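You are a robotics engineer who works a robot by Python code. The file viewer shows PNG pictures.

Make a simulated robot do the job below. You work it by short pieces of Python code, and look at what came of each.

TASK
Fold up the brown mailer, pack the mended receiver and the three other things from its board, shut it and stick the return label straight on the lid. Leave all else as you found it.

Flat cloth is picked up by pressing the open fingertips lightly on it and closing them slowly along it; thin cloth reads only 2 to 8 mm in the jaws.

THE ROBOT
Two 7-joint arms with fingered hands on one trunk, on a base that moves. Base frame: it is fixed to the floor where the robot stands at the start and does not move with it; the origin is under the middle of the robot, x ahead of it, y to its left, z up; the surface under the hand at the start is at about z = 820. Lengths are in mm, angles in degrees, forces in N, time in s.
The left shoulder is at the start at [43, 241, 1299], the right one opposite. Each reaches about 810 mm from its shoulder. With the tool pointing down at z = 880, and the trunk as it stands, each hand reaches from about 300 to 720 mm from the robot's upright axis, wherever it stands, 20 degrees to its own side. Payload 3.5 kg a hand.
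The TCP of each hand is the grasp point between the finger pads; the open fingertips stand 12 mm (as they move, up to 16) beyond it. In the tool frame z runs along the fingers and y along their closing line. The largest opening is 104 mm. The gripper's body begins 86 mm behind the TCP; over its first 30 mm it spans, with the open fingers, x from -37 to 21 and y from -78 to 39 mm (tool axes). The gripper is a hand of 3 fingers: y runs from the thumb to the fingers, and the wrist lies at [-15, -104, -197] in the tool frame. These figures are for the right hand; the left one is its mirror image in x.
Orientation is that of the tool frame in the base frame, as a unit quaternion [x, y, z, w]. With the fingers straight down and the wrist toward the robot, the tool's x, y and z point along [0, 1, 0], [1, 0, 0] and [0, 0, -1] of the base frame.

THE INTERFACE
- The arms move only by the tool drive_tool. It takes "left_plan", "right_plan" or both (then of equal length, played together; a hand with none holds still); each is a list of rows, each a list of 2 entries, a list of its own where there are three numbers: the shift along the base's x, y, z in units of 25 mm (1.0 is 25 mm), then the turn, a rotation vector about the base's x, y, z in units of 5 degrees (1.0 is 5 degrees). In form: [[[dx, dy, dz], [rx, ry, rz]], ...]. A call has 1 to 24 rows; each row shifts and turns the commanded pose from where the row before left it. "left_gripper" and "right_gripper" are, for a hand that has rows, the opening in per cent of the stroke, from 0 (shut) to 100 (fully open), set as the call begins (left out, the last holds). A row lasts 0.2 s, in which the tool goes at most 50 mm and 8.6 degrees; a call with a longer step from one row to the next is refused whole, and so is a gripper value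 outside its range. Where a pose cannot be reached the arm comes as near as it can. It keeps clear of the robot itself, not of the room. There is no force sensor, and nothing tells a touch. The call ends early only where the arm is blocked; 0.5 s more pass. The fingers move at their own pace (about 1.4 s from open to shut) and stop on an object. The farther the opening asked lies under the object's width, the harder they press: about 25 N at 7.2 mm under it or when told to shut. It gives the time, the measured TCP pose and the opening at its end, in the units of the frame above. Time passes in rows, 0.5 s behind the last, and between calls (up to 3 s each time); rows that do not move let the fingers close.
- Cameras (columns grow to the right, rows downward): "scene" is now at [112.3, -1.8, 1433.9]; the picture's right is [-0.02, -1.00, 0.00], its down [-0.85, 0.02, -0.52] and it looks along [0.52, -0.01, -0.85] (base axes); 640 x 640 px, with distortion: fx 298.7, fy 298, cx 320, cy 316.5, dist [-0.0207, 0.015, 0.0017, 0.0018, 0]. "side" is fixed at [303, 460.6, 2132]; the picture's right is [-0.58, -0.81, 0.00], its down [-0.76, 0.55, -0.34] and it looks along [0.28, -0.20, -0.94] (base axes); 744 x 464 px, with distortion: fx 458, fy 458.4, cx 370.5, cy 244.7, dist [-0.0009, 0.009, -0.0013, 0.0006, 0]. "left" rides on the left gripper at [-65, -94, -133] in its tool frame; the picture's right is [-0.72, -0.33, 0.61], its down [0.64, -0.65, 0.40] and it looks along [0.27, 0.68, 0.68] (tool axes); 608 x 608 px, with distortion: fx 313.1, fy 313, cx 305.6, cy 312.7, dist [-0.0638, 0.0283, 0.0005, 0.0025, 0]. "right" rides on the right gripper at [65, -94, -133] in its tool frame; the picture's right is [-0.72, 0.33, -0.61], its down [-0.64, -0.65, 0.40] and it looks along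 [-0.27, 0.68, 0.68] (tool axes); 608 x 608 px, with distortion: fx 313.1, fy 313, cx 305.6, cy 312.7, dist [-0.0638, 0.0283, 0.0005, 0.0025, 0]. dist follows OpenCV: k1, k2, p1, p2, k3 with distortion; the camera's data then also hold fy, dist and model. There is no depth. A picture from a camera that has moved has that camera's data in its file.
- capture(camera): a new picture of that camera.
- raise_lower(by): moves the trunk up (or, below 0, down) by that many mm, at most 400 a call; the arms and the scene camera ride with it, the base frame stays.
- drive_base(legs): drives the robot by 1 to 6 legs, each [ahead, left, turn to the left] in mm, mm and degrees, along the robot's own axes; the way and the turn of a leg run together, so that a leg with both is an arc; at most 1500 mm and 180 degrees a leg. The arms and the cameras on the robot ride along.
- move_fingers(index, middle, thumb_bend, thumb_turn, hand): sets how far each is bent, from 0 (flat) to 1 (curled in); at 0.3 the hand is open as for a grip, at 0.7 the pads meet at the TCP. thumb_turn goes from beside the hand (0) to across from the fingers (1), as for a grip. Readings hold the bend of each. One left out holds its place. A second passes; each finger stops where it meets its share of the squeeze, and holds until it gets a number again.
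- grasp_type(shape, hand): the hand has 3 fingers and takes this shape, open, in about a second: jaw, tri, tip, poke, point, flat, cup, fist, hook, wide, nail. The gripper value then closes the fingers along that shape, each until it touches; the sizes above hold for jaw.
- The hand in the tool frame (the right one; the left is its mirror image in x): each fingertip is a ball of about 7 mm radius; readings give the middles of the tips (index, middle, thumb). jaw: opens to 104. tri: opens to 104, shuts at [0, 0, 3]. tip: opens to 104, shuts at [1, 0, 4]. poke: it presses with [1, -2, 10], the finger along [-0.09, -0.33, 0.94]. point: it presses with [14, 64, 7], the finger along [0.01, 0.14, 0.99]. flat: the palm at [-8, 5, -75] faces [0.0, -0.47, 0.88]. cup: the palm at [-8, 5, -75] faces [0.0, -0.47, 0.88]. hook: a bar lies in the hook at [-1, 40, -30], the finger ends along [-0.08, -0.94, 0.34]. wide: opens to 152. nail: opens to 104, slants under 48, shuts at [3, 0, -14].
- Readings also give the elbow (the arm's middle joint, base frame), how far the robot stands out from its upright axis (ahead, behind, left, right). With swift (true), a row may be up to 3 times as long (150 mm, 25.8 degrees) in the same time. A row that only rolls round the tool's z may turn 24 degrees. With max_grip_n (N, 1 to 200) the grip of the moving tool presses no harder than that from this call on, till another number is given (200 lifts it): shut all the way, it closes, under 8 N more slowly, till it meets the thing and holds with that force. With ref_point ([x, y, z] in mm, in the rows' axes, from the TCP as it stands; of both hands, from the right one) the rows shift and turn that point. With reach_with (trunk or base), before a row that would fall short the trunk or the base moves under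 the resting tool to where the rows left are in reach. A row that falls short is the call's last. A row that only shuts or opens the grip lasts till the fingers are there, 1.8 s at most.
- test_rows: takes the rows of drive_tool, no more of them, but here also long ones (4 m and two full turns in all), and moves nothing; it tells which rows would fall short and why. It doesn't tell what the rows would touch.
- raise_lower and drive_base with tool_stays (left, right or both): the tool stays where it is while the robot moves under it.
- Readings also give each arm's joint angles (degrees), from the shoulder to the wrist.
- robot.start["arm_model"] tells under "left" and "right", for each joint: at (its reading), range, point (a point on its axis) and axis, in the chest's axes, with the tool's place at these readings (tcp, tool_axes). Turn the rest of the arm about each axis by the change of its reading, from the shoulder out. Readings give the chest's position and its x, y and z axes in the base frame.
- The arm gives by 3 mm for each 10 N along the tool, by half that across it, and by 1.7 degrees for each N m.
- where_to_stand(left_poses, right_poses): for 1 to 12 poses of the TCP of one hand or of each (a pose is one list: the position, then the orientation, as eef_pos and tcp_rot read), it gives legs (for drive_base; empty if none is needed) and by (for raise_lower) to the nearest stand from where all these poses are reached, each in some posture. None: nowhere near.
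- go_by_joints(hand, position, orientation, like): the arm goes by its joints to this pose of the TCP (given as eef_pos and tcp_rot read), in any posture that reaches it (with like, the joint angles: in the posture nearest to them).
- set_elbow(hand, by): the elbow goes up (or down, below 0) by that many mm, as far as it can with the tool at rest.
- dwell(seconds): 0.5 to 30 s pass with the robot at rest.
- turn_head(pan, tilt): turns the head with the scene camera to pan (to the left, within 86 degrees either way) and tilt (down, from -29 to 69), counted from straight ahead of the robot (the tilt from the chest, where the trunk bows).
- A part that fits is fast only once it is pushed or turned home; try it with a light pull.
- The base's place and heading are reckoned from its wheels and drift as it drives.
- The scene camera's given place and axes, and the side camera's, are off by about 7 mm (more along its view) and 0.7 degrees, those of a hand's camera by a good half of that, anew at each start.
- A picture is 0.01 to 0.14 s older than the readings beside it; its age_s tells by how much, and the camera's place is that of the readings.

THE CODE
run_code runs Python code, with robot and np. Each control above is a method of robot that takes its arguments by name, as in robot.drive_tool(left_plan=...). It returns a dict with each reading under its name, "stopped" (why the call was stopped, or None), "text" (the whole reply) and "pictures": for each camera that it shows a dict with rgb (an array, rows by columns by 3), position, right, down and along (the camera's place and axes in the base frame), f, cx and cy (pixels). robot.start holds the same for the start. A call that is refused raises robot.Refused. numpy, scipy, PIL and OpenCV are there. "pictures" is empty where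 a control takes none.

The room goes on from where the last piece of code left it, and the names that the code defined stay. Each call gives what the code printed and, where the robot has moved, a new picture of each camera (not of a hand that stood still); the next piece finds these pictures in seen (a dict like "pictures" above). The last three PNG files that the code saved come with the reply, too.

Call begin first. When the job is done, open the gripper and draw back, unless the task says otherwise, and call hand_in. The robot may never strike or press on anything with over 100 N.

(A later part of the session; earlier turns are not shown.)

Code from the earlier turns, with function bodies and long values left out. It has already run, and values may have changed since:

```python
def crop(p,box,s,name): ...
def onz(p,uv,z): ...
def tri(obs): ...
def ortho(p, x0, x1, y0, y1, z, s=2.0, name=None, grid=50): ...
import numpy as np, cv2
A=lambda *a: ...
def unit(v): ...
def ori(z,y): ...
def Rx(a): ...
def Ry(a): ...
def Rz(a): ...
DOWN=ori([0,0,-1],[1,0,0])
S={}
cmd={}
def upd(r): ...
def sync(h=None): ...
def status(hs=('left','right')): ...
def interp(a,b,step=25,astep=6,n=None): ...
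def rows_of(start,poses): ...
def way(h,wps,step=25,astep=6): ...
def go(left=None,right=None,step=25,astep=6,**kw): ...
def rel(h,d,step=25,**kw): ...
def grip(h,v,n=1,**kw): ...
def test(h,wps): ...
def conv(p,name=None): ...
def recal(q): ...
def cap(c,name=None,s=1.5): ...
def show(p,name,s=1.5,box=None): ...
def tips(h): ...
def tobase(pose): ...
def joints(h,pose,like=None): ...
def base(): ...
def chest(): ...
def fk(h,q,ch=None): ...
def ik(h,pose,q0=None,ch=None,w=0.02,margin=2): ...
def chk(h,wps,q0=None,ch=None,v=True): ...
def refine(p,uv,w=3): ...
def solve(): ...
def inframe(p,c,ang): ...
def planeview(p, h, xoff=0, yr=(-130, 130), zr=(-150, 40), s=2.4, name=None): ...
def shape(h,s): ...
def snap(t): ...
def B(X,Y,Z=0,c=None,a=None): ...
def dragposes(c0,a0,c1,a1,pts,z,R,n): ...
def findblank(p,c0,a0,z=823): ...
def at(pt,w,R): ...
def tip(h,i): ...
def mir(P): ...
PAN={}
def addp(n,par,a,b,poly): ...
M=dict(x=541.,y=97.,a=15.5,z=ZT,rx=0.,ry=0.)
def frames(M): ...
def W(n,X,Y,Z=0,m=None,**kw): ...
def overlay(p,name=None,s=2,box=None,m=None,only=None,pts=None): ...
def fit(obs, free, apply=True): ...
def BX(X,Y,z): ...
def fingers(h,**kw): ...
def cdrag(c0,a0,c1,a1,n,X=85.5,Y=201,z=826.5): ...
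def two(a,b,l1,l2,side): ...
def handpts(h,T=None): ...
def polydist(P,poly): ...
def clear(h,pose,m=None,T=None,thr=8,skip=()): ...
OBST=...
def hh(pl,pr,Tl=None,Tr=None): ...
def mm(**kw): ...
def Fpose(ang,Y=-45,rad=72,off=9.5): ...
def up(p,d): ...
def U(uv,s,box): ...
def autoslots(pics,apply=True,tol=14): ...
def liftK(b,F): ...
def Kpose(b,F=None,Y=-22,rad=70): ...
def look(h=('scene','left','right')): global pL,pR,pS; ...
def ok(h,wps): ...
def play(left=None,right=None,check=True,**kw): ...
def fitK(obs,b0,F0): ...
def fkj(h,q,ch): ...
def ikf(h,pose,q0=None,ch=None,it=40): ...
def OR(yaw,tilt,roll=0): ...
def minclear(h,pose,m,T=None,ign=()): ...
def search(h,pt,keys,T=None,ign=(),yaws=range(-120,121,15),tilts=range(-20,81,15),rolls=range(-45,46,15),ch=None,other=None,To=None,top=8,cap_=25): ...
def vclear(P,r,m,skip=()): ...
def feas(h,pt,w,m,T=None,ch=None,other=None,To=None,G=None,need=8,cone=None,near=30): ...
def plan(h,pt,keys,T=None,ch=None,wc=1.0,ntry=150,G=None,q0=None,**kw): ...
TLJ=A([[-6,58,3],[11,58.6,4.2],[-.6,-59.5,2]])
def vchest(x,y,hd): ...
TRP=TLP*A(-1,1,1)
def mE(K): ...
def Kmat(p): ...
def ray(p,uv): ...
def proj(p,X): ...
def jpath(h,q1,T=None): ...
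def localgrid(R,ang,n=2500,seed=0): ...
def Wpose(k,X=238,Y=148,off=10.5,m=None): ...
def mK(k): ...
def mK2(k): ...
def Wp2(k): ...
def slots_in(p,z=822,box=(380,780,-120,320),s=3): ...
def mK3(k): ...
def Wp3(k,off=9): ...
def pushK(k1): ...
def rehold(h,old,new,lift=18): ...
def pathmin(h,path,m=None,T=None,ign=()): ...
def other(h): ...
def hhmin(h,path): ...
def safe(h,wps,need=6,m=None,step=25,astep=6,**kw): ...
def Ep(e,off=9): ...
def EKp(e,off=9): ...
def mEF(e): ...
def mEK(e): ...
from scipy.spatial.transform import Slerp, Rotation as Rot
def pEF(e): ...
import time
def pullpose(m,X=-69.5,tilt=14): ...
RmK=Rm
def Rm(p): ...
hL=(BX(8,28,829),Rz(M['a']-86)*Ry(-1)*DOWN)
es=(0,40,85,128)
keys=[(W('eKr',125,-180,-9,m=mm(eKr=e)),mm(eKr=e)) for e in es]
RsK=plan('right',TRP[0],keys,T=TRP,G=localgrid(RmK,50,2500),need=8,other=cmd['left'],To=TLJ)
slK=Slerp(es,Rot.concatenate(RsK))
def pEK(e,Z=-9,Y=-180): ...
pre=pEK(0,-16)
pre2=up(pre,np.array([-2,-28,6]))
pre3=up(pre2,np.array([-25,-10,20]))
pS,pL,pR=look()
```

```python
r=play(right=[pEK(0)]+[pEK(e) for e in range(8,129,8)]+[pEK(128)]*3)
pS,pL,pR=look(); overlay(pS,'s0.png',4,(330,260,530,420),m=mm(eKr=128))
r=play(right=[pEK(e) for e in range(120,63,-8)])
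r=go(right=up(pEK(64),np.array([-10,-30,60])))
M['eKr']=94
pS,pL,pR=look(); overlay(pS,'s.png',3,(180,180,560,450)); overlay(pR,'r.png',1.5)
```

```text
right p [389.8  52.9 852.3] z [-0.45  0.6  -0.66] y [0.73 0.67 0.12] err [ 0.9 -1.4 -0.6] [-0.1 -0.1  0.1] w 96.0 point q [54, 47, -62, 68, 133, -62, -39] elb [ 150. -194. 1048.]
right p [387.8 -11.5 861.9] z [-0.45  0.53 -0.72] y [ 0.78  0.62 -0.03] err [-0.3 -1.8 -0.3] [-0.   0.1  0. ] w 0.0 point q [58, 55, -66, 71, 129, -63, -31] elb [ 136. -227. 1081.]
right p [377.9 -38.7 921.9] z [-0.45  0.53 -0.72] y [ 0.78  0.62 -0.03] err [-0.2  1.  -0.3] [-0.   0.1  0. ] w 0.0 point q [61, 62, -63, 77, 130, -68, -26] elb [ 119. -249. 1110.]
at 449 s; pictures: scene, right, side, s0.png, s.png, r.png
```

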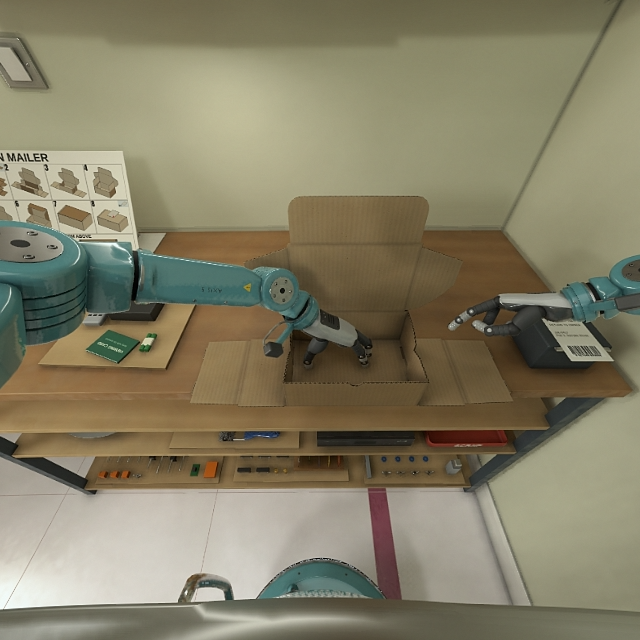

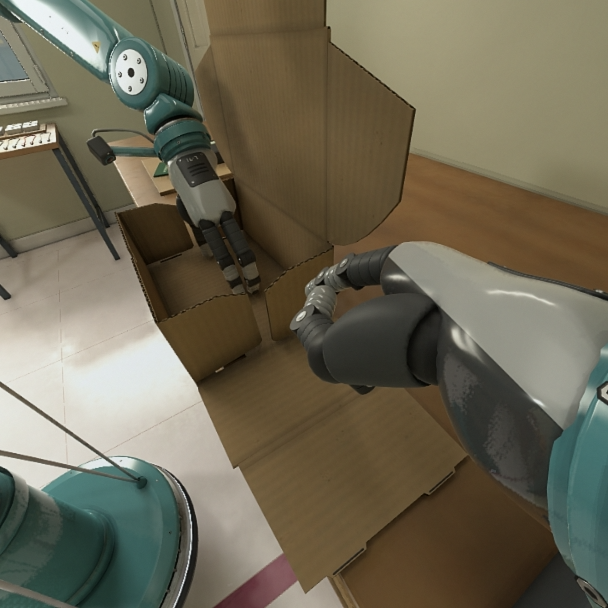

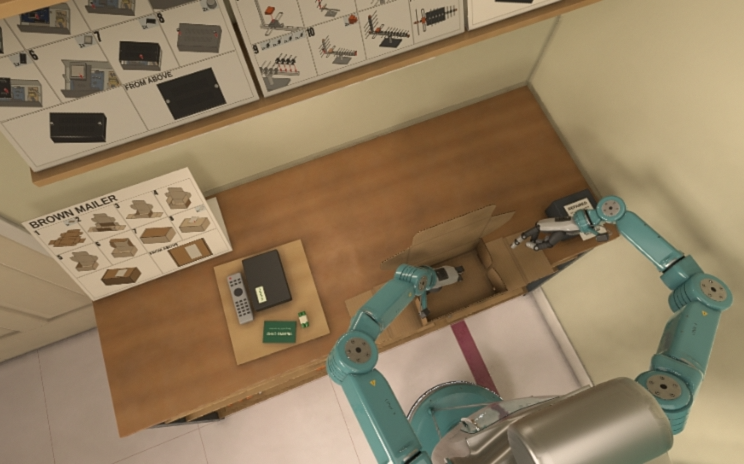

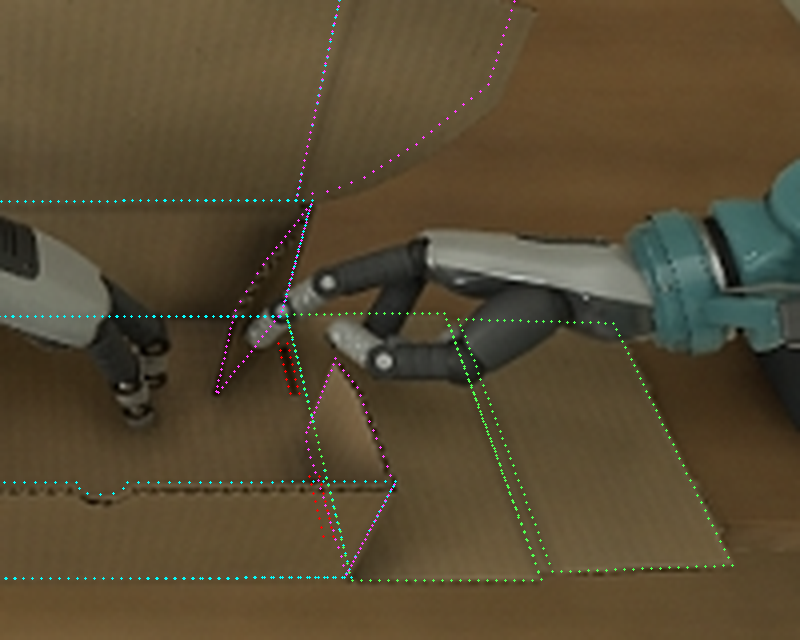

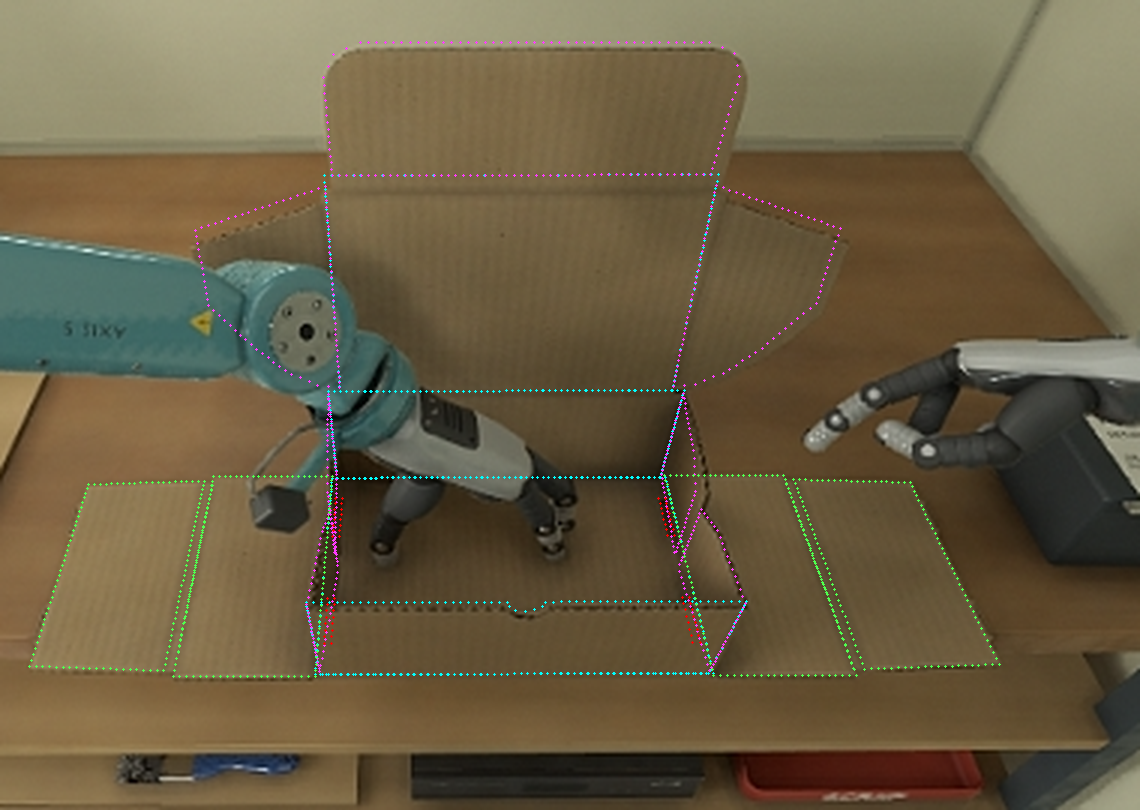

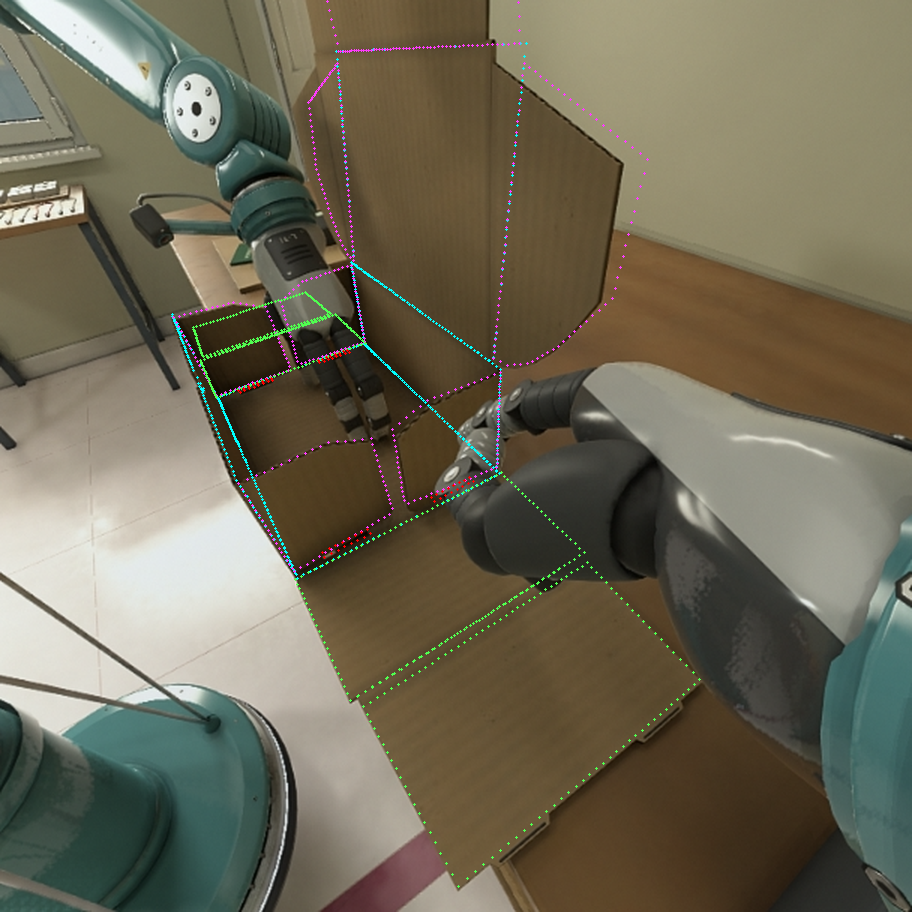

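```python
from scipy.optimize import least_squares
def fit2(obs,free,apply=True,prior=0.02):
    x0=np.array([M[k] for k in free],float)
    def res(x):
        m=mm(**dict(zip(free,x))); o=[]
        for p,n,X,Y,uv in obs:
            o+=list(np.array(proj(p,W(n,X,Y,0,m=m))).ravel()[:2]-np.array(uv))
        return np.r_[o,prior*(x-x0)]
    s=least_squares(res,x0)
    print(dict(zip(free,np.round(s.x,1))),'res',np.round(s.fun[:-len(free)],1))
    if apply: M.update(dict(zip(free,s.x)))
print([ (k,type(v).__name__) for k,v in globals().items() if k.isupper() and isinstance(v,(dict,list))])
bx=(180,180,560,450)
print(U((0,0),3,bx))
show(pS,'s.png',6,(270,340,450,420))
show(pR,'r.png',3,(100,180,380,400))
show(pL,'l.png',1.5)
```

```text
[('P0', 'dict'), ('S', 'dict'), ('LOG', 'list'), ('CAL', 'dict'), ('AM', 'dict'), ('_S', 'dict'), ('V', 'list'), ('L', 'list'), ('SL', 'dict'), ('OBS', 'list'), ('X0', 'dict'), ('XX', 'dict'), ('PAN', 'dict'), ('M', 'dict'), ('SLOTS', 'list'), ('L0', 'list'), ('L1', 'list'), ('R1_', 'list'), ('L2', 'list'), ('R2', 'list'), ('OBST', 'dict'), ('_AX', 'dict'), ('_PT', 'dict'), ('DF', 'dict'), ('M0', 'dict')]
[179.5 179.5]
at 449 s; pictures: s.png, r.png, l.png
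```

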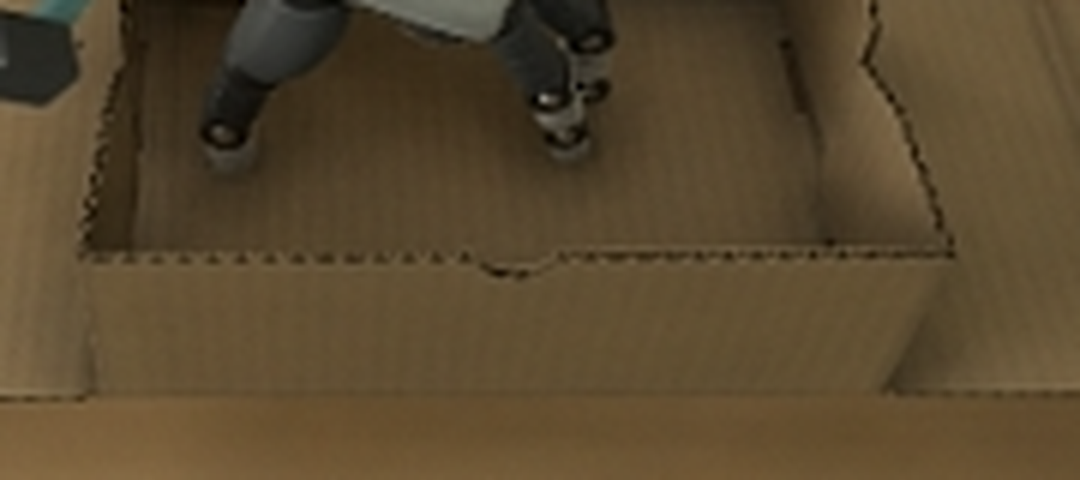

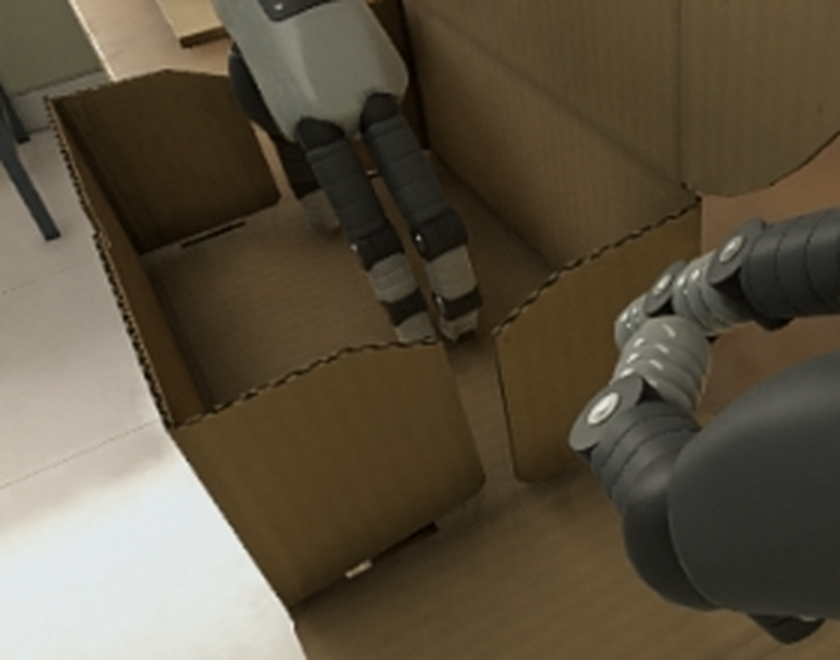

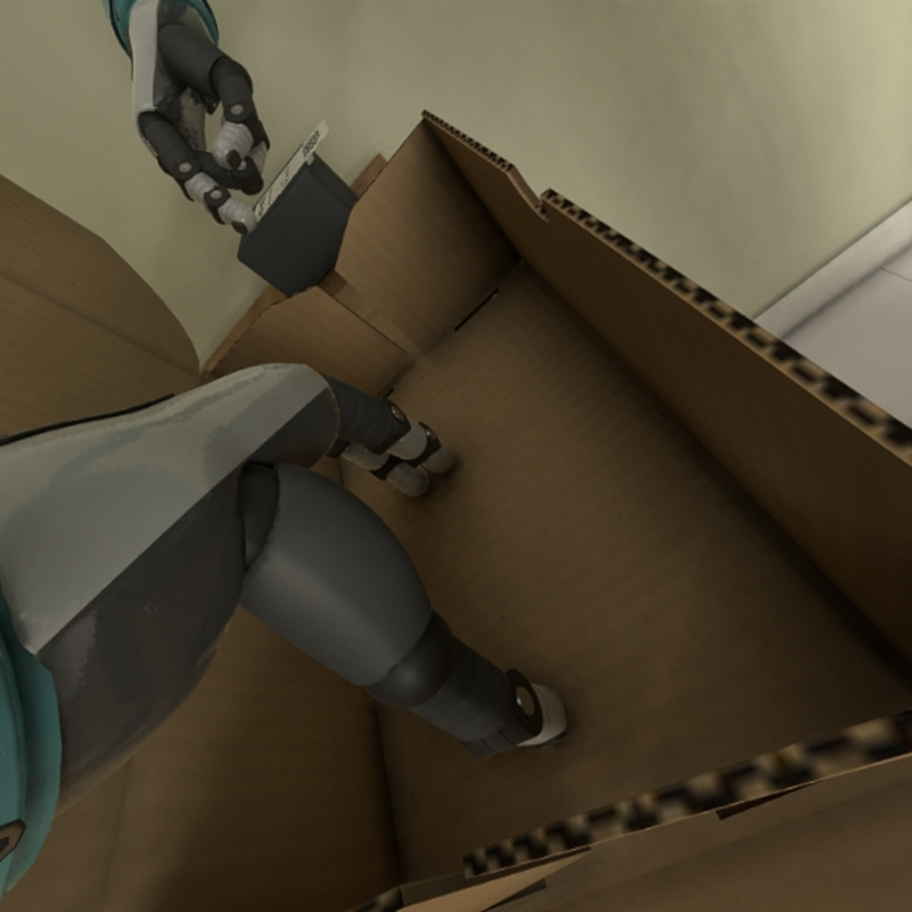

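```python
print(PAN['eKr'],PAN['Wr'],PAN['Ir'],PAN['F'],sep='\n')
bs=(270,340,450,420); br=(100,180,380,400); fu=(0,0,608,608)
obs=[(pS,'F',-166.5,120,U((86,257),6,bs)),(pS,'F',-166.5,-120,U((951,257),6,bs)),
(pR,'F',-166.5,120,U((49,101),3,br)),(pR,'F',-166.5,-120,U((172,429),3,br)),
(pL,'F',-166.5,-120,U((425,114),1.5,fu)),
(pR,'K',165.5,-120,U((699,200),3,br)),
(pR,'L',319.5,-111.5,U((493,42),1.5,fu)),
(pS,'L',319.5,-107,U((722,190),3,(180,180,560,450))),(pS,'L',319.5,107,U((327,190),3,(180,180,560,450))),
(pS,'T',399,0,U((532,46),3,(180,180,560,450)))]
fit2(obs,['F','K','L','T'])
M['eKr']=89
overlay(pR,'r.png',1.5)
```

```text
{'par': 'K', 'a': array([   1. , -119.5,    0. ]), 'b': array([  -1. , -119.5,    0. ]), 'poly': array([[  82. , -119.5,    0. ],
       [  82. , -191. ,    0. ],
       [  86. , -194. ,    0. ],
       [ 148. , -194. ,    0. ],
       [ 160. , -170. ,    0. ],
       [ 163. , -119.5,    0. ]])}
{'par': 'L', 'a': array([   1. , -111.5,    0. ]), 'b': array([  -1. , -111.5,    0. ]), 'poly': array([[ 169. , -111.5,    0. ],
       [ 171. , -126. ,    0. ],
       [ 180. , -143. ,    0. ],
       [ 200. , -164. ,    0. ],
       [ 234. , -190. ,    0. ],
       [ 286. , -190. ,    0. ],
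       [ 313. , -111.5,    0. ]])}
{'par': 'Pr', 'a': array([   1. , -217.5,    0. ]), 'b': array([  -1. , -217.5,    0. ]), 'poly': array([[ -76. , -217.5,    0. ],
       [ -73. , -302.5,    0. ],
       [  73. , -302.5,    0. ],
       [  76. , -217.5,    0. ]])}
{'par': 'base', 'a': array([-78.5,  -1. ,   0. ]), 'b': array([-78.5,   1. ,   0. ]), 'poly': array([[ -78.5       ,  120.        ,    0.        ],
       [-166.5       ,  120.        ,    0.        ],
       [-166.5       ,   10.5       ,    0.        ],
       [-161.5       ,    9.09326674,    0.        ],
       [-157.83974596,    5.25      ,    0.        ],
       [-156.5       ,    0.        ,    0.        ],
       [-157.83974596,   -5.25      ,    0.        ],
       [-161.5       ,   -9.09326674,    0.        ],
       [-166.5       ,  -10.5       ,    0.        ],
       [-166.5       , -120.        ,    0.        ],
       [ -78.5       , -120.        ,    0.        ]])}
{'F': np.float64(88.1), 'K': np.float64(88.2), 'L': np.float64(0.3), 'T': np.float64(-2.3)} res [-2.3 -2.1  0.4 -2.4 -1.5 -3.9  0.8 -2.8 -1.9 -5.6 -0.  -0.  -0.1  0.6 -1.2 -0.   1.   0.3  1.5 -0.4]
at 449 s; pictures: r.png
```

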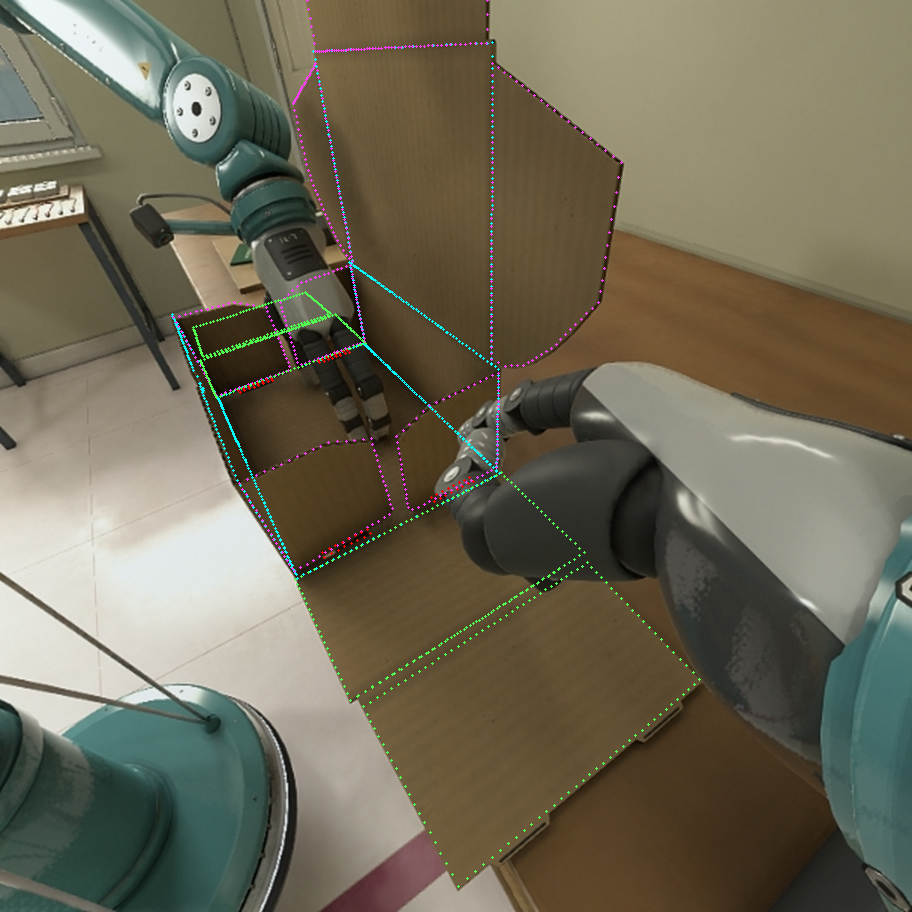

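```python
ortho(pR,280,500,-200,120,820,3,'o.png',20)
ortho(pS,280,500,-300,620,820,1.5,'o2.png',20)
def mS(s,p=0,i=0,side='r',**k): return mm(**{'S'+side:s,'P'+side:p,'I'+side:i},**k)
seq=[(0,0,0,-64),(12,0,0,-62),(35,5,5,-45),(60,8,8,-25),(90,10,10,0),(90,50,35,0),(90,90,45,0)]
keys=[(W('Ir',X,-283,-9,m=mS(s,p,i)),mS(s,p,i)) for s,p,i,X in seq]
for k in keys: print(np.round(k[0]))
t0=time.time()
G=list(Rot.random(12000,random_state=1))
G=[g for g in G if g.apply([0,0,1])[2]<0.35 and g.apply([0,0,1])[1]>-0.4 and g.apply([0,0,1])[0]>-0.4]
print(len(G), type(localgrid(RmK,50,10)))
```

```text
[337. -93. 812.]
[339. -91. 846.]
[356. -62. 916.]
[375.  -3. 965.]
[400.  83. 981.]
[400. 137. 928.]
[400. 127. 870.]
3635 <class 'scipy.spatial.transform._rotation.Rotation'>
at 449 s; pictures: o.png, o2.png
```

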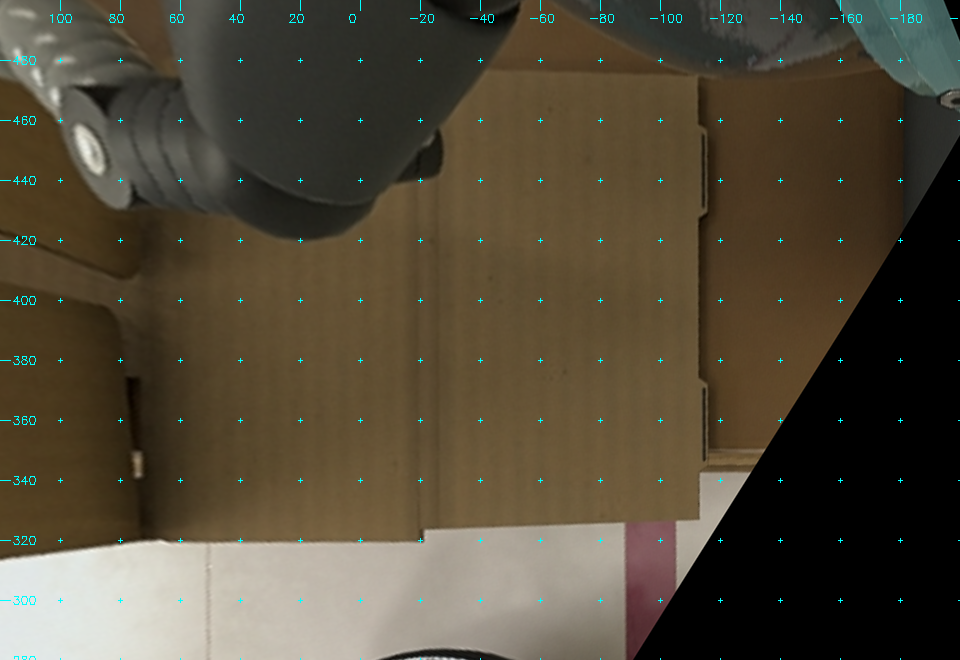

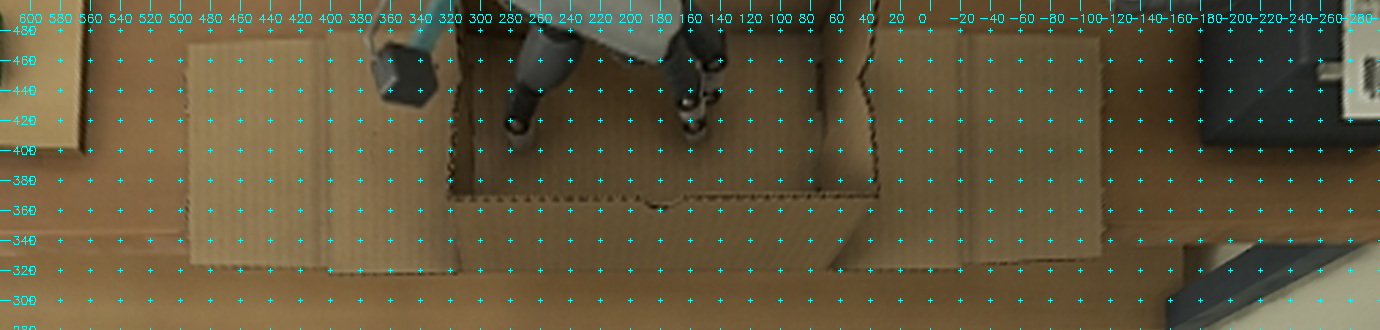

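```python
OBST['table']=((348,-360,785),(945,1150,820))
GG=Rot.concatenate(G)
t0=time.time()
seq=[(0,0,0,-63),(12,0,0,-61),(35,5,5,-45),(60,8,8,-25),(90,10,10,0),(90,50,35,0),(90,90,10,0)]
keys=[(W('Ir',X,-283,-9,m=mS(s,p,i)),mS(s,p,i)) for s,p,i,X in seq]
RsS=plan('right',TRP[0],keys,T=TRP,G=GG,need=4,other=cmd['left'],To=TLJ,ntry=300)
print(time.time()-t0)
```

```text
371 300 | 471 300 | 894 300 | 1319 300 | 1706 300 | 1160 300 | 783 300 | 
z [0.19 0.96 0.22] y [ 0.19  0.18 -0.97] cl 13 [26, 75, -55, 77, 161, -62, 49]
z [0.19 0.96 0.22] y [ 0.19  0.18 -0.97] cl 16 [23, 79, -50, 84, 161, -61, 53]
z [0.01 0.99 0.12] y [ 0.15  0.11 -0.98] cl 19 [60, 81, -75, 90, 150, -66, 67]
z [-0.07  0.99 -0.14] y [ 0.06 -0.14 -0.99] cl 25 [80, 74, -76, 100, 127, -71, 103]
z [-0.09  0.93 -0.36] y [ 0.13 -0.34 -0.93] cl 33 [91, 58, -80, 107, 110, -71, 127]
z [-0.09  0.93 -0.36] y [ 0.13 -0.34 -0.93] cl 23 [87, 51, -85, 107, 102, -62, 132]
z [-0.07  0.86 -0.51] y [ 0.29 -0.47 -0.83] cl 16 [84, 48, -84, 114, 84, -65, 140]
19.762526512145996
at 449 s; pictures: none, as the robot has not moved
```

```python
def curT(h):
    p,R_=S[h][0] if isinstance(S[h],tuple) else None, None
    return None
print(type(S['left']), S['left'].keys() if isinstance(S['left'],dict) else S['left'])
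r=go(left=up(hL,14),step=15)
r=grip('left',50,n=5)
print(tips('left'))
```

```text
<class 'tuple'> (array([407.44301957, 216.82874764, 833.3       ]), Rotation.from_matrix(array([[ 0.99747145,  0.07015895,  0.01133234],
                            [ 0.07038034, -0.99730981, -0.02048781],
                            [ 0.00986445,  0.02123358, -0.99972588]])))
left p [407.3 219.4 842.5] z [ 0.01 -0.02 -1.  ] y [ 0.07 -1.    0.02] err [ 0.2  0.6 -0.5] [ 0.1 -0.3 -0.1] w 95.0 jaw q [94, 14, -117, 77, -58, 30, 136] elb [ 275.  533. 1165.]
left p [406.3 218.9 844.3] z [ 0.01 -0.02 -1.  ] y [ 0.07 -1.    0.02] err [-0.8  0.1  1.3] [ 0.1 -0.3 -0.1] w 51.7 jaw q [95, 14, -117, 77, -58, 30, 136] elb [ 270.  537. 1166.]
[[402.71519438 185.71992981 841.28029268]
 [420.26282787 187.17227309 840.07146768]
 [403.38782709 252.54318471 840.77022513]]
at 455 s; pictures: scene, left, side
```

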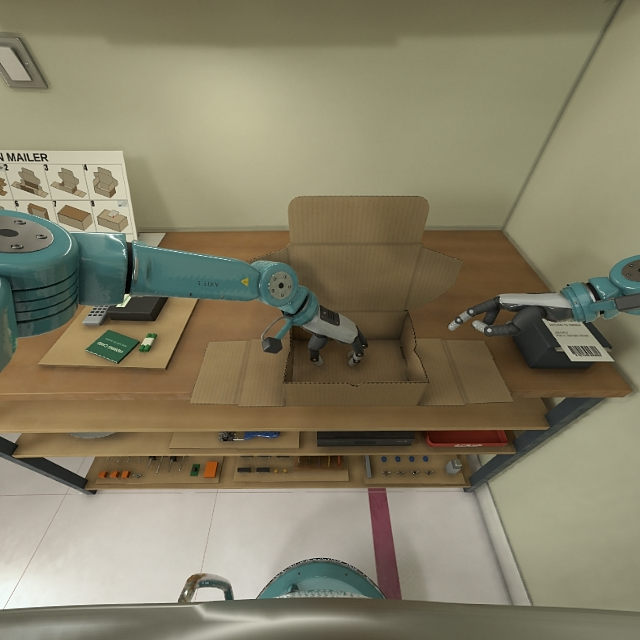

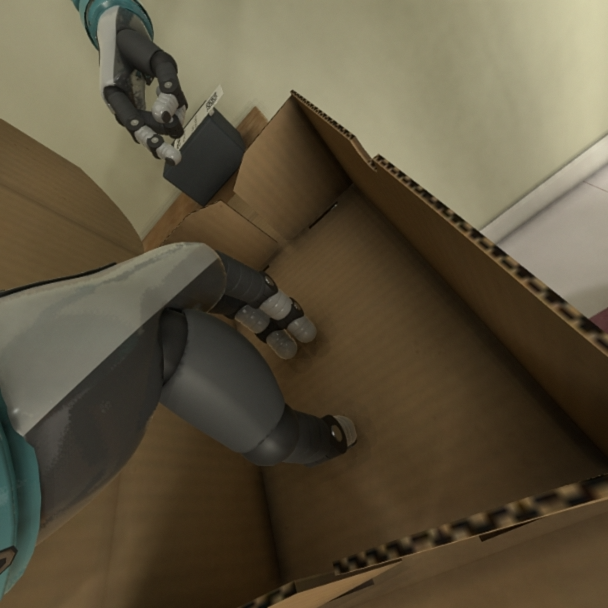

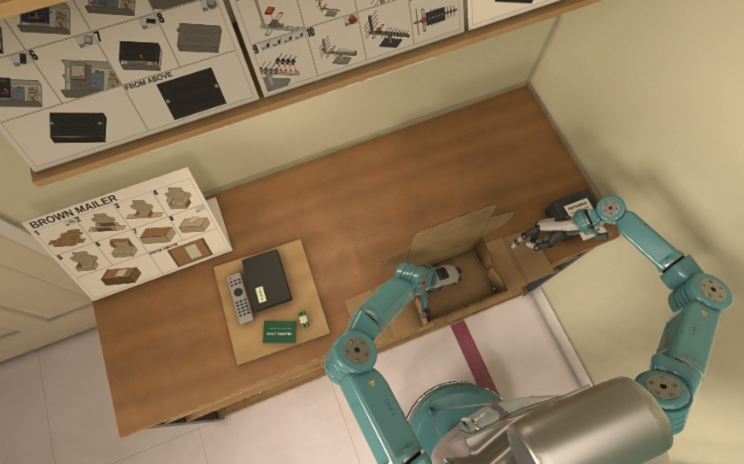

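```python
def curT(h): return S[h][1].inv().apply(tips(h)-S[h][0])
TL50=curT('left'); print(TL50)
print(handpts('left',TL50)[0].shape if isinstance(handpts('left',TL50),tuple) else type(handpts('left',TL50)))
for yaw in (-86,-70,-55):
  for Y in (40,48,56):
    p=(BX(5,Y,830),Rz(M['a']+yaw)*Ry(-1)*DOWN)
    c={}
    for i in (0,20,40):
        for k,v in clear('left',p,mS(90,90,i),TL50,thr=30).items():
            if k.split(':')[0] not in('base','table'): c[k]=min(v,c.get(k,99))
    print(yaw,Y,dict(sorted(c.items(),key=lambda t:t[1])[:5]))
```

```text
[[ -6.   32.8   3.5]
 [ 11.6  32.6   4.8]
 [ -0.5 -33.8   3. ]]
(71, 3)
-86 40 {'Wl:wrist': 18, 'eFl:thumbP': 19, 'eFl:thumb': 19, 'eKl:thumbP': 21, 'eKl:thumb': 21}
-86 48 {'eFl:thumbP': 11, 'eFl:thumb': 11, 'eKl:thumbP': 13, 'eKl:thumb': 13, 'eFl:thumbB': 18}
-86 56 {'eFl:thumbP': 4, 'eFl:thumb': 4, 'eKl:thumbP': 6, 'eKl:thumb': 6, 'eFl:thumbB': 10}
-70 40 {'eFl:thumbP': 22, 'eFl:thumb': 22, 'Ir:indexP': 23, 'Ir:index': 23, 'Ir:middleP': 27}
-70 48 {'eFl:thumbP': 14, 'eFl:thumb': 14, 'eFl:thumbB': 20, 'eKl:thumbP': 21, 'eKl:thumb': 21}
-70 56 {'eFl:thumbP': 6, 'eFl:thumb': 6, 'eFl:thumbB': 12, 'eKl:thumbP': 14, 'eKl:thumb': 14}
-55 40 {'K:middleP': 27, 'K:middle': 27, 'Ir:indexP': 27, 'Ir:index': 27, 'eFl:thumbP': 28}
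-55 48 {'eFl:thumbP': 20, 'eFl:thumb': 20, 'eFl:thumbB': 25, 'K:middleP': 27, 'K:middle': 27}
-55 56 {'eFl:thumbP': 12, 'eFl:thumb': 12, 'eFl:thumbB': 17, 'eKl:thumbB': 26, 'eKl:thumbP': 26}
at 455 s; pictures: none, as the robot has not moved
```

```python
hL=(BX(5,50,830.5),Rz(M['a']-80)*Ry(-1)*DOWN)
r=go(left=[up(hL,12),hL],step=10)
def keypath(seq,Rs,pt,fn,n=None,ds=14):
    """seq: list of parameter tuples; fn(*params)->(world point, model)"""
    sl=Slerp(range(len(seq)),Rot.concatenate(list(Rs))); out=[]; ms=[]
    for k in range(len(seq)-1):
        a,b=np.array(seq[k],float),np.array(seq[k+1],float)
        d=np.linalg.norm(fn(*a)[0]-fn(*b)[0]); ang=np.degrees((Rs[k+1]*Rs[k].inv()).magnitude())
        n_=max(1,int(np.ceil(max(d/ds,ang/6))))
        for t in np.arange(0 if k==0 else 1,n_+1)/n_:
            w,m=fn(*(a+(b-a)*t)); out.append(at(pt,w,sl(k+t))); ms.append(m)
    return out,ms
fnS=lambda s,p,i,X:(W('Ir',X,-283,-9,m=mS(s,p,i)),mS(s,p,i))
seq=[(0,0,0,-62),(12,0,0,-61),(35,5,5,-45),(60,8,8,-25),(90,10,10,0),(90,50,35,0),(90,90,20,0)]
pathS,msS=keypath(seq,RsS,TRP[0],fnS)
for p,m in list(zip(pathS,msS))[::3]:
    c={k:v for k,v in clear('right',p,m,TRP,thr=18).items() if k!='Ir:index'}
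    print(np.round(p[0]),round(m['Sr']),round(m['Pr']),round(m['Ir']),c,hh(cmd['left'],p,TL50,TRP)[0])
pre=up(pathS[0],np.array([0,0,-10])); pre2=up(pre,np.array([-45,0,0])); pre3=up(pre2,np.array([0,0,110]))
print(pathmin('right',way('right',[pre3,pre2,pre])), ok('right',[pre3,pre2,pre]+pathS[::4]))
_=chk('right',[pre3,pre2,pre]+pathS[::6])
```

```text
left p [403.5 239.8 835.1] z [-0.   -0.01 -1.  ] y [ 0.18 -0.98  0.01] err [-0.5 -1.   4.6] [0.3 0.3 0.1] w 51.8 jaw q [97, 16, -123, 82, -61, 23, 145] elb [ 273.  551. 1179.]
[ 314. -101.  870.] 0 0 0 {'Ir:indexP': 16, 'Ir:thumb': 11, 'table:indexP': 12, 'table:index': 2, 'table:thumb': 17, 'wall:wrist': 15} 284
[315. -99. 904.] 12 0 0 {'Ir:thumb': 10, 'wall:wrist': 16} 278
[324. -89. 941.] 24 2 2 {'Ir:middleP': 16, 'Ir:middle': 16, 'Ir:thumb': 12} 266
[332. -69. 975.] 35 5 5 {'Ir:thumb': 15} 250
[ 345.  -36. 1004.] 48 6 6 {} 230
[ 358.    4. 1025.] 60 8 8 {} 205
[ 367.   45. 1037.] 73 9 9 {} 174
[ 375.   88. 1038.] 86 10 10 {} 139
[ 378.  126. 1027.] 90 23 18 {} 101
[378. 152. 997.] 90 43 31 {} 66
[371. 164. 958.] 90 77 25 {'Ir:indexP': 16} 49
(1, 'table:index') True
right [ 269. -101.  970.] ep 0 er 0 [100, 98, -126, 100, 162, -60, 56] elb [ -38. -297. 1178.] wr [ 197. -305. 1026.]
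right [ 269. -101.  860.] ep 0 er 0 [4, 77, -39, 83, 162, -60, 44] elb [  -4. -285. 1109.] wr [ 198. -305.  916.]
right [ 314. -101.  860.] ep 0 er 0 [16, 70, -41, 75, 153, -64, 53] elb [  18. -273. 1080.] wr [ 242. -305.  916.]
right [ 314. -101.  870.] ep 0 er 0 [16, 72, -41, 77, 154, -64, 53] elb [  16. -276. 1088.] wr [ 242. -305.  926.]
right [324. -89. 941.] ep 0 er 0 [22, 79, -39, 87, 150, -65, 64] elb [  19. -288. 1128.] wr [ 271. -296. 1007.]
right [ 345.  -36. 1004.] ep 0 er 0 [42, 75, -40, 97, 129, -73, 92] elb [  50. -282. 1130.] wr [ 324. -232. 1109.]
right [ 367.   45. 1037.] ep 0 er 0 [61, 62, -45, 104, 110, -82, 119] elb [ 118. -253. 1118.] wr [ 358. -124. 1183.]
right [ 378.  126. 1027.] ep 0 er 0 [69, 49, -52, 107, 96, -83, 133] elb [ 175. -208. 1108.] wr [ 367.  -23. 1193.]
right [371. 164. 958.] ep 0 er 0 [65, 44, -60, 111, 80, -78, 136] elb [ 183. -187. 1081.] wr [ 348.   32. 1137.]
at 456 s; pictures: scene, left, side
```

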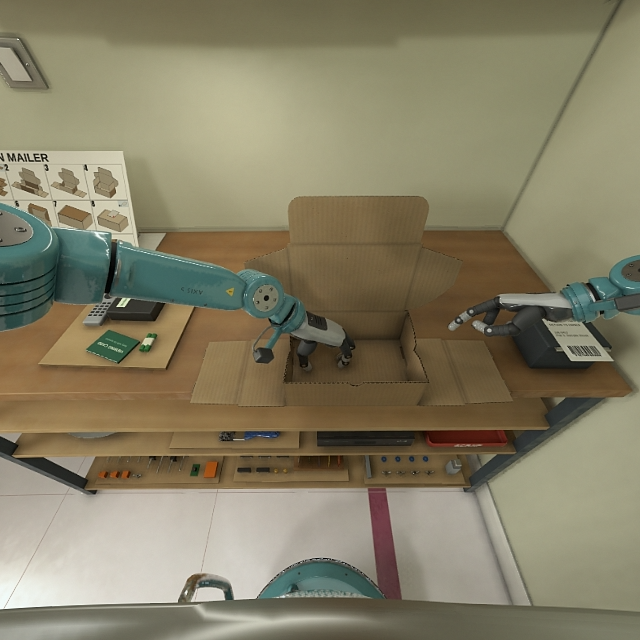

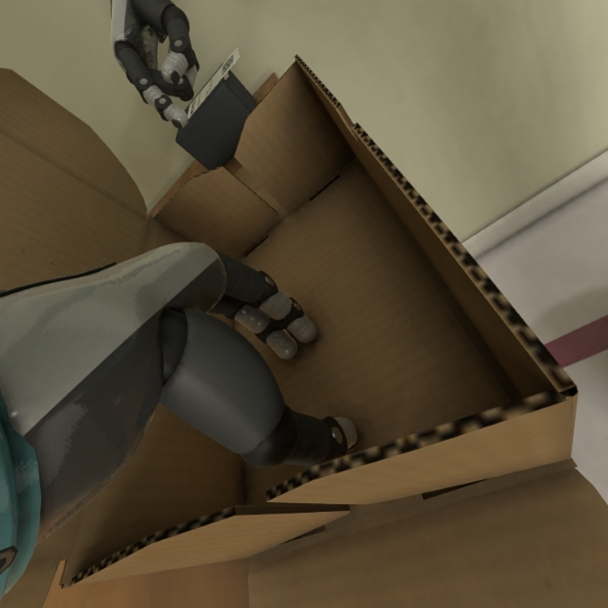

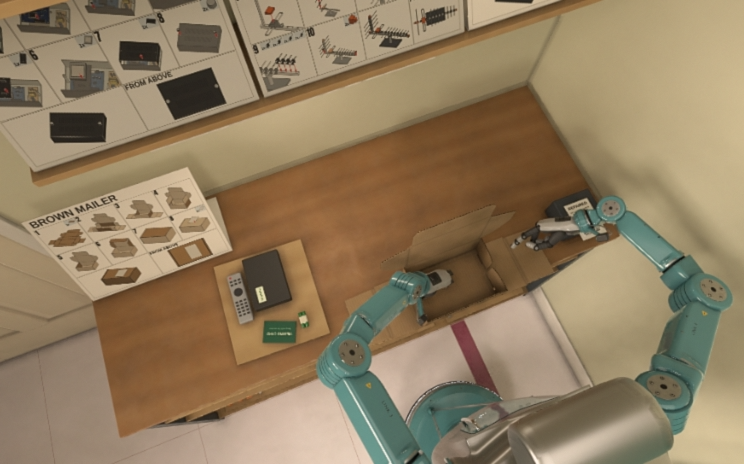

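```python
for dy,dx in [(-15,0),(-25,0),(-15,-12),(-25,-12),(-35,-12),(-25,-25)]:
    R0=Rz(dy)*Rx(dx)*RsS[0]
    p=at(TRP[0],W('Ir',-63,-283,-9),R0); pre=up(p,np.array([0,0,-8])); pre2=up(pre,np.array([-35,0,0])); pre3=up(pre2,np.array([0,0,70]))
    o=ikf('right',pre2)
    print(dy,dx,np.round(R0.apply([0,0,1]),2),clear('right',p,M,TRP,thr=35),np.round(o[0]),round(o[1],1),np.round(o[2][3]),np.round(o[2][5]),ok('right',[pre3,pre2,pre,p]))
```

```text
-15 0 [0.43 0.88 0.22] {'Ir:indexP': 15, 'Ir:index': 1, 'Ir:middleP': 27, 'Ir:middle': 27, 'Ir:thumb': 10, 'table:indexP': 23, 'table:index': 3, 'table:thumb': 24} [-29.  72.  -4.  96. 161. -44.  49.] 0.0 [ -56. -281. 1102.] [ 155. -273.  918.] True
-25 0 [0.58 0.79 0.22] {'Ir:indexP': 16, 'Ir:index': 1, 'Ir:middleP': 29, 'Ir:middle': 29, 'Ir:thumb': 11, 'table:indexP': 29, 'table:index': 3, 'table:thumb': 28} [-40.  66.   5. 104. 161. -32.  50.] 0.0 [ -89. -273. 1095.] [ 126. -245.  918.] True
-15 -12 [0.44 0.9  0.01] {'Ir:indexP': 11, 'Ir:index': -2, 'Ir:middleP': 28, 'Ir:middle': 28, 'Ir:thumb': 13, 'table:indexP': 23, 'table:index': 3, 'table:thumb': 26} [ 104.   95. -144.  110.  161.  -25.   54.] 9.5 [ -27. -297. 1171.] [ 163. -243.  973.] True
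-25 -12 [0.59 0.81 0.01] {'Ir:indexP': 12, 'Ir:index': -2, 'Ir:middleP': 29, 'Ir:middle': 29, 'Ir:thumb': 14, 'table:indexP': 29, 'table:index': 3, 'table:thumb': 29} [-57.  79.  17. 115. 161. -15.  55.] 0.1 [ -55. -293. 1149.] [ 137. -219.  960.] True
-35 -12 [0.72 0.7  0.01] {'Ir:indexP': 15, 'Ir:index': -1, 'Ir:middleP': 30, 'Ir:middle': 30, 'Ir:thumb': 15, 'table:indexP': 34, 'table:index': 3, 'table:thumb': 32} [-56.  75.  15. 121. 161.  -2.  57.] 0.7 [ -73. -289. 1139.] [ 118. -189.  960.] True
-25 -25 [ 0.58  0.79 -0.21] {'Ir:indexP': 11, 'Ir:index': -5, 'Ir:middleP': 30, 'Ir:middle': 30, 'Ir:thumb': 18, 'table:indexP': 29, 'table:index': 3, 'table:thumb': 30} [-15.  98. -31. 124. 161.   3.  63.] 0.5 [  12. -296. 1211.] [ 154. -184.  997.] True
at 456 s; pictures: scene, side
```

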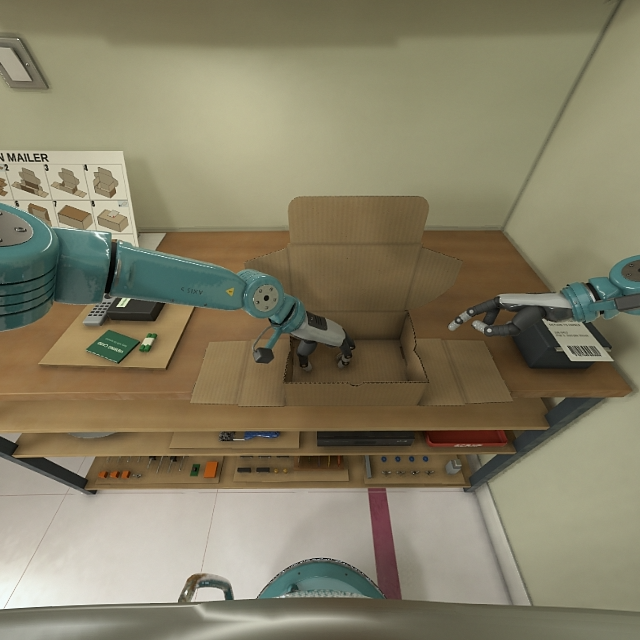

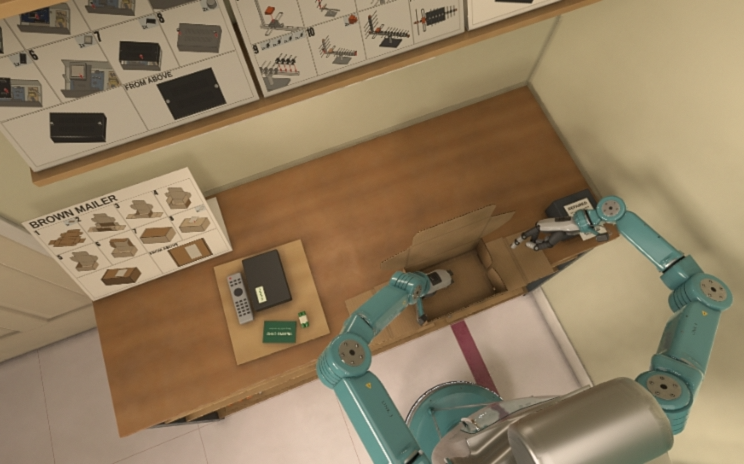

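```python
RsS2=list(RsS); RsS2[0]=Rz(-15)*RsS[0]; RsS2[1]=Rz(-15)*RsS[1]; RsS2[2]=Rz(-12)*RsS[2]
seq=[(0,0,0,-63),(12,0,0,-61),(35,5,5,-45),(60,8,8,-25),(90,10,10,0),(90,50,35,0),(90,90,20,0)]
pathS,msS=keypath(seq,RsS2,TRP[0],fnS)
pre=up(pathS[0],np.array([0,0,-8])); pre2=up(pre,np.array([-35,0,0])); pre3=up(pre2,np.array([10,0,70]))
print(pathmin('right',way('right',[pre3,pre2])), ok('right',[pre3,pre2,pre]+pathS[::3]))
r=safe('right',[pre3,pre2],need=5,step=20)
r=go(right=pre,step=10)
pS,pL,pR=look(); overlay(pS,'s.png',4,(400,300,620,460)); print(tip('right',0))
```

```text
(9, 'disp:palm') True
right p [276.3 -94.9 861.6] z [0.43 0.88 0.22] y [ 0.23  0.13 -0.96] err [-0.2 -0.7 -0.4] [-0.1 -0.3 -0.1] w 0.0 point q [-29, 61, 6, 96, 142, -50, 63] elb [ -83. -260. 1062.]
right p [310.9 -95.8 862.5] z [0.43 0.88 0.22] y [ 0.23  0.13 -0.96] err [-0.6 -1.6  0.5] [-0.1 -0.3  0.1] w 0.0 point q [-17, 62, -2, 91, 140, -50, 66] elb [ -57. -260. 1053.]
[14.5 62.9  0.9]
at 463 s; pictures: scene, right, side, s.png
```

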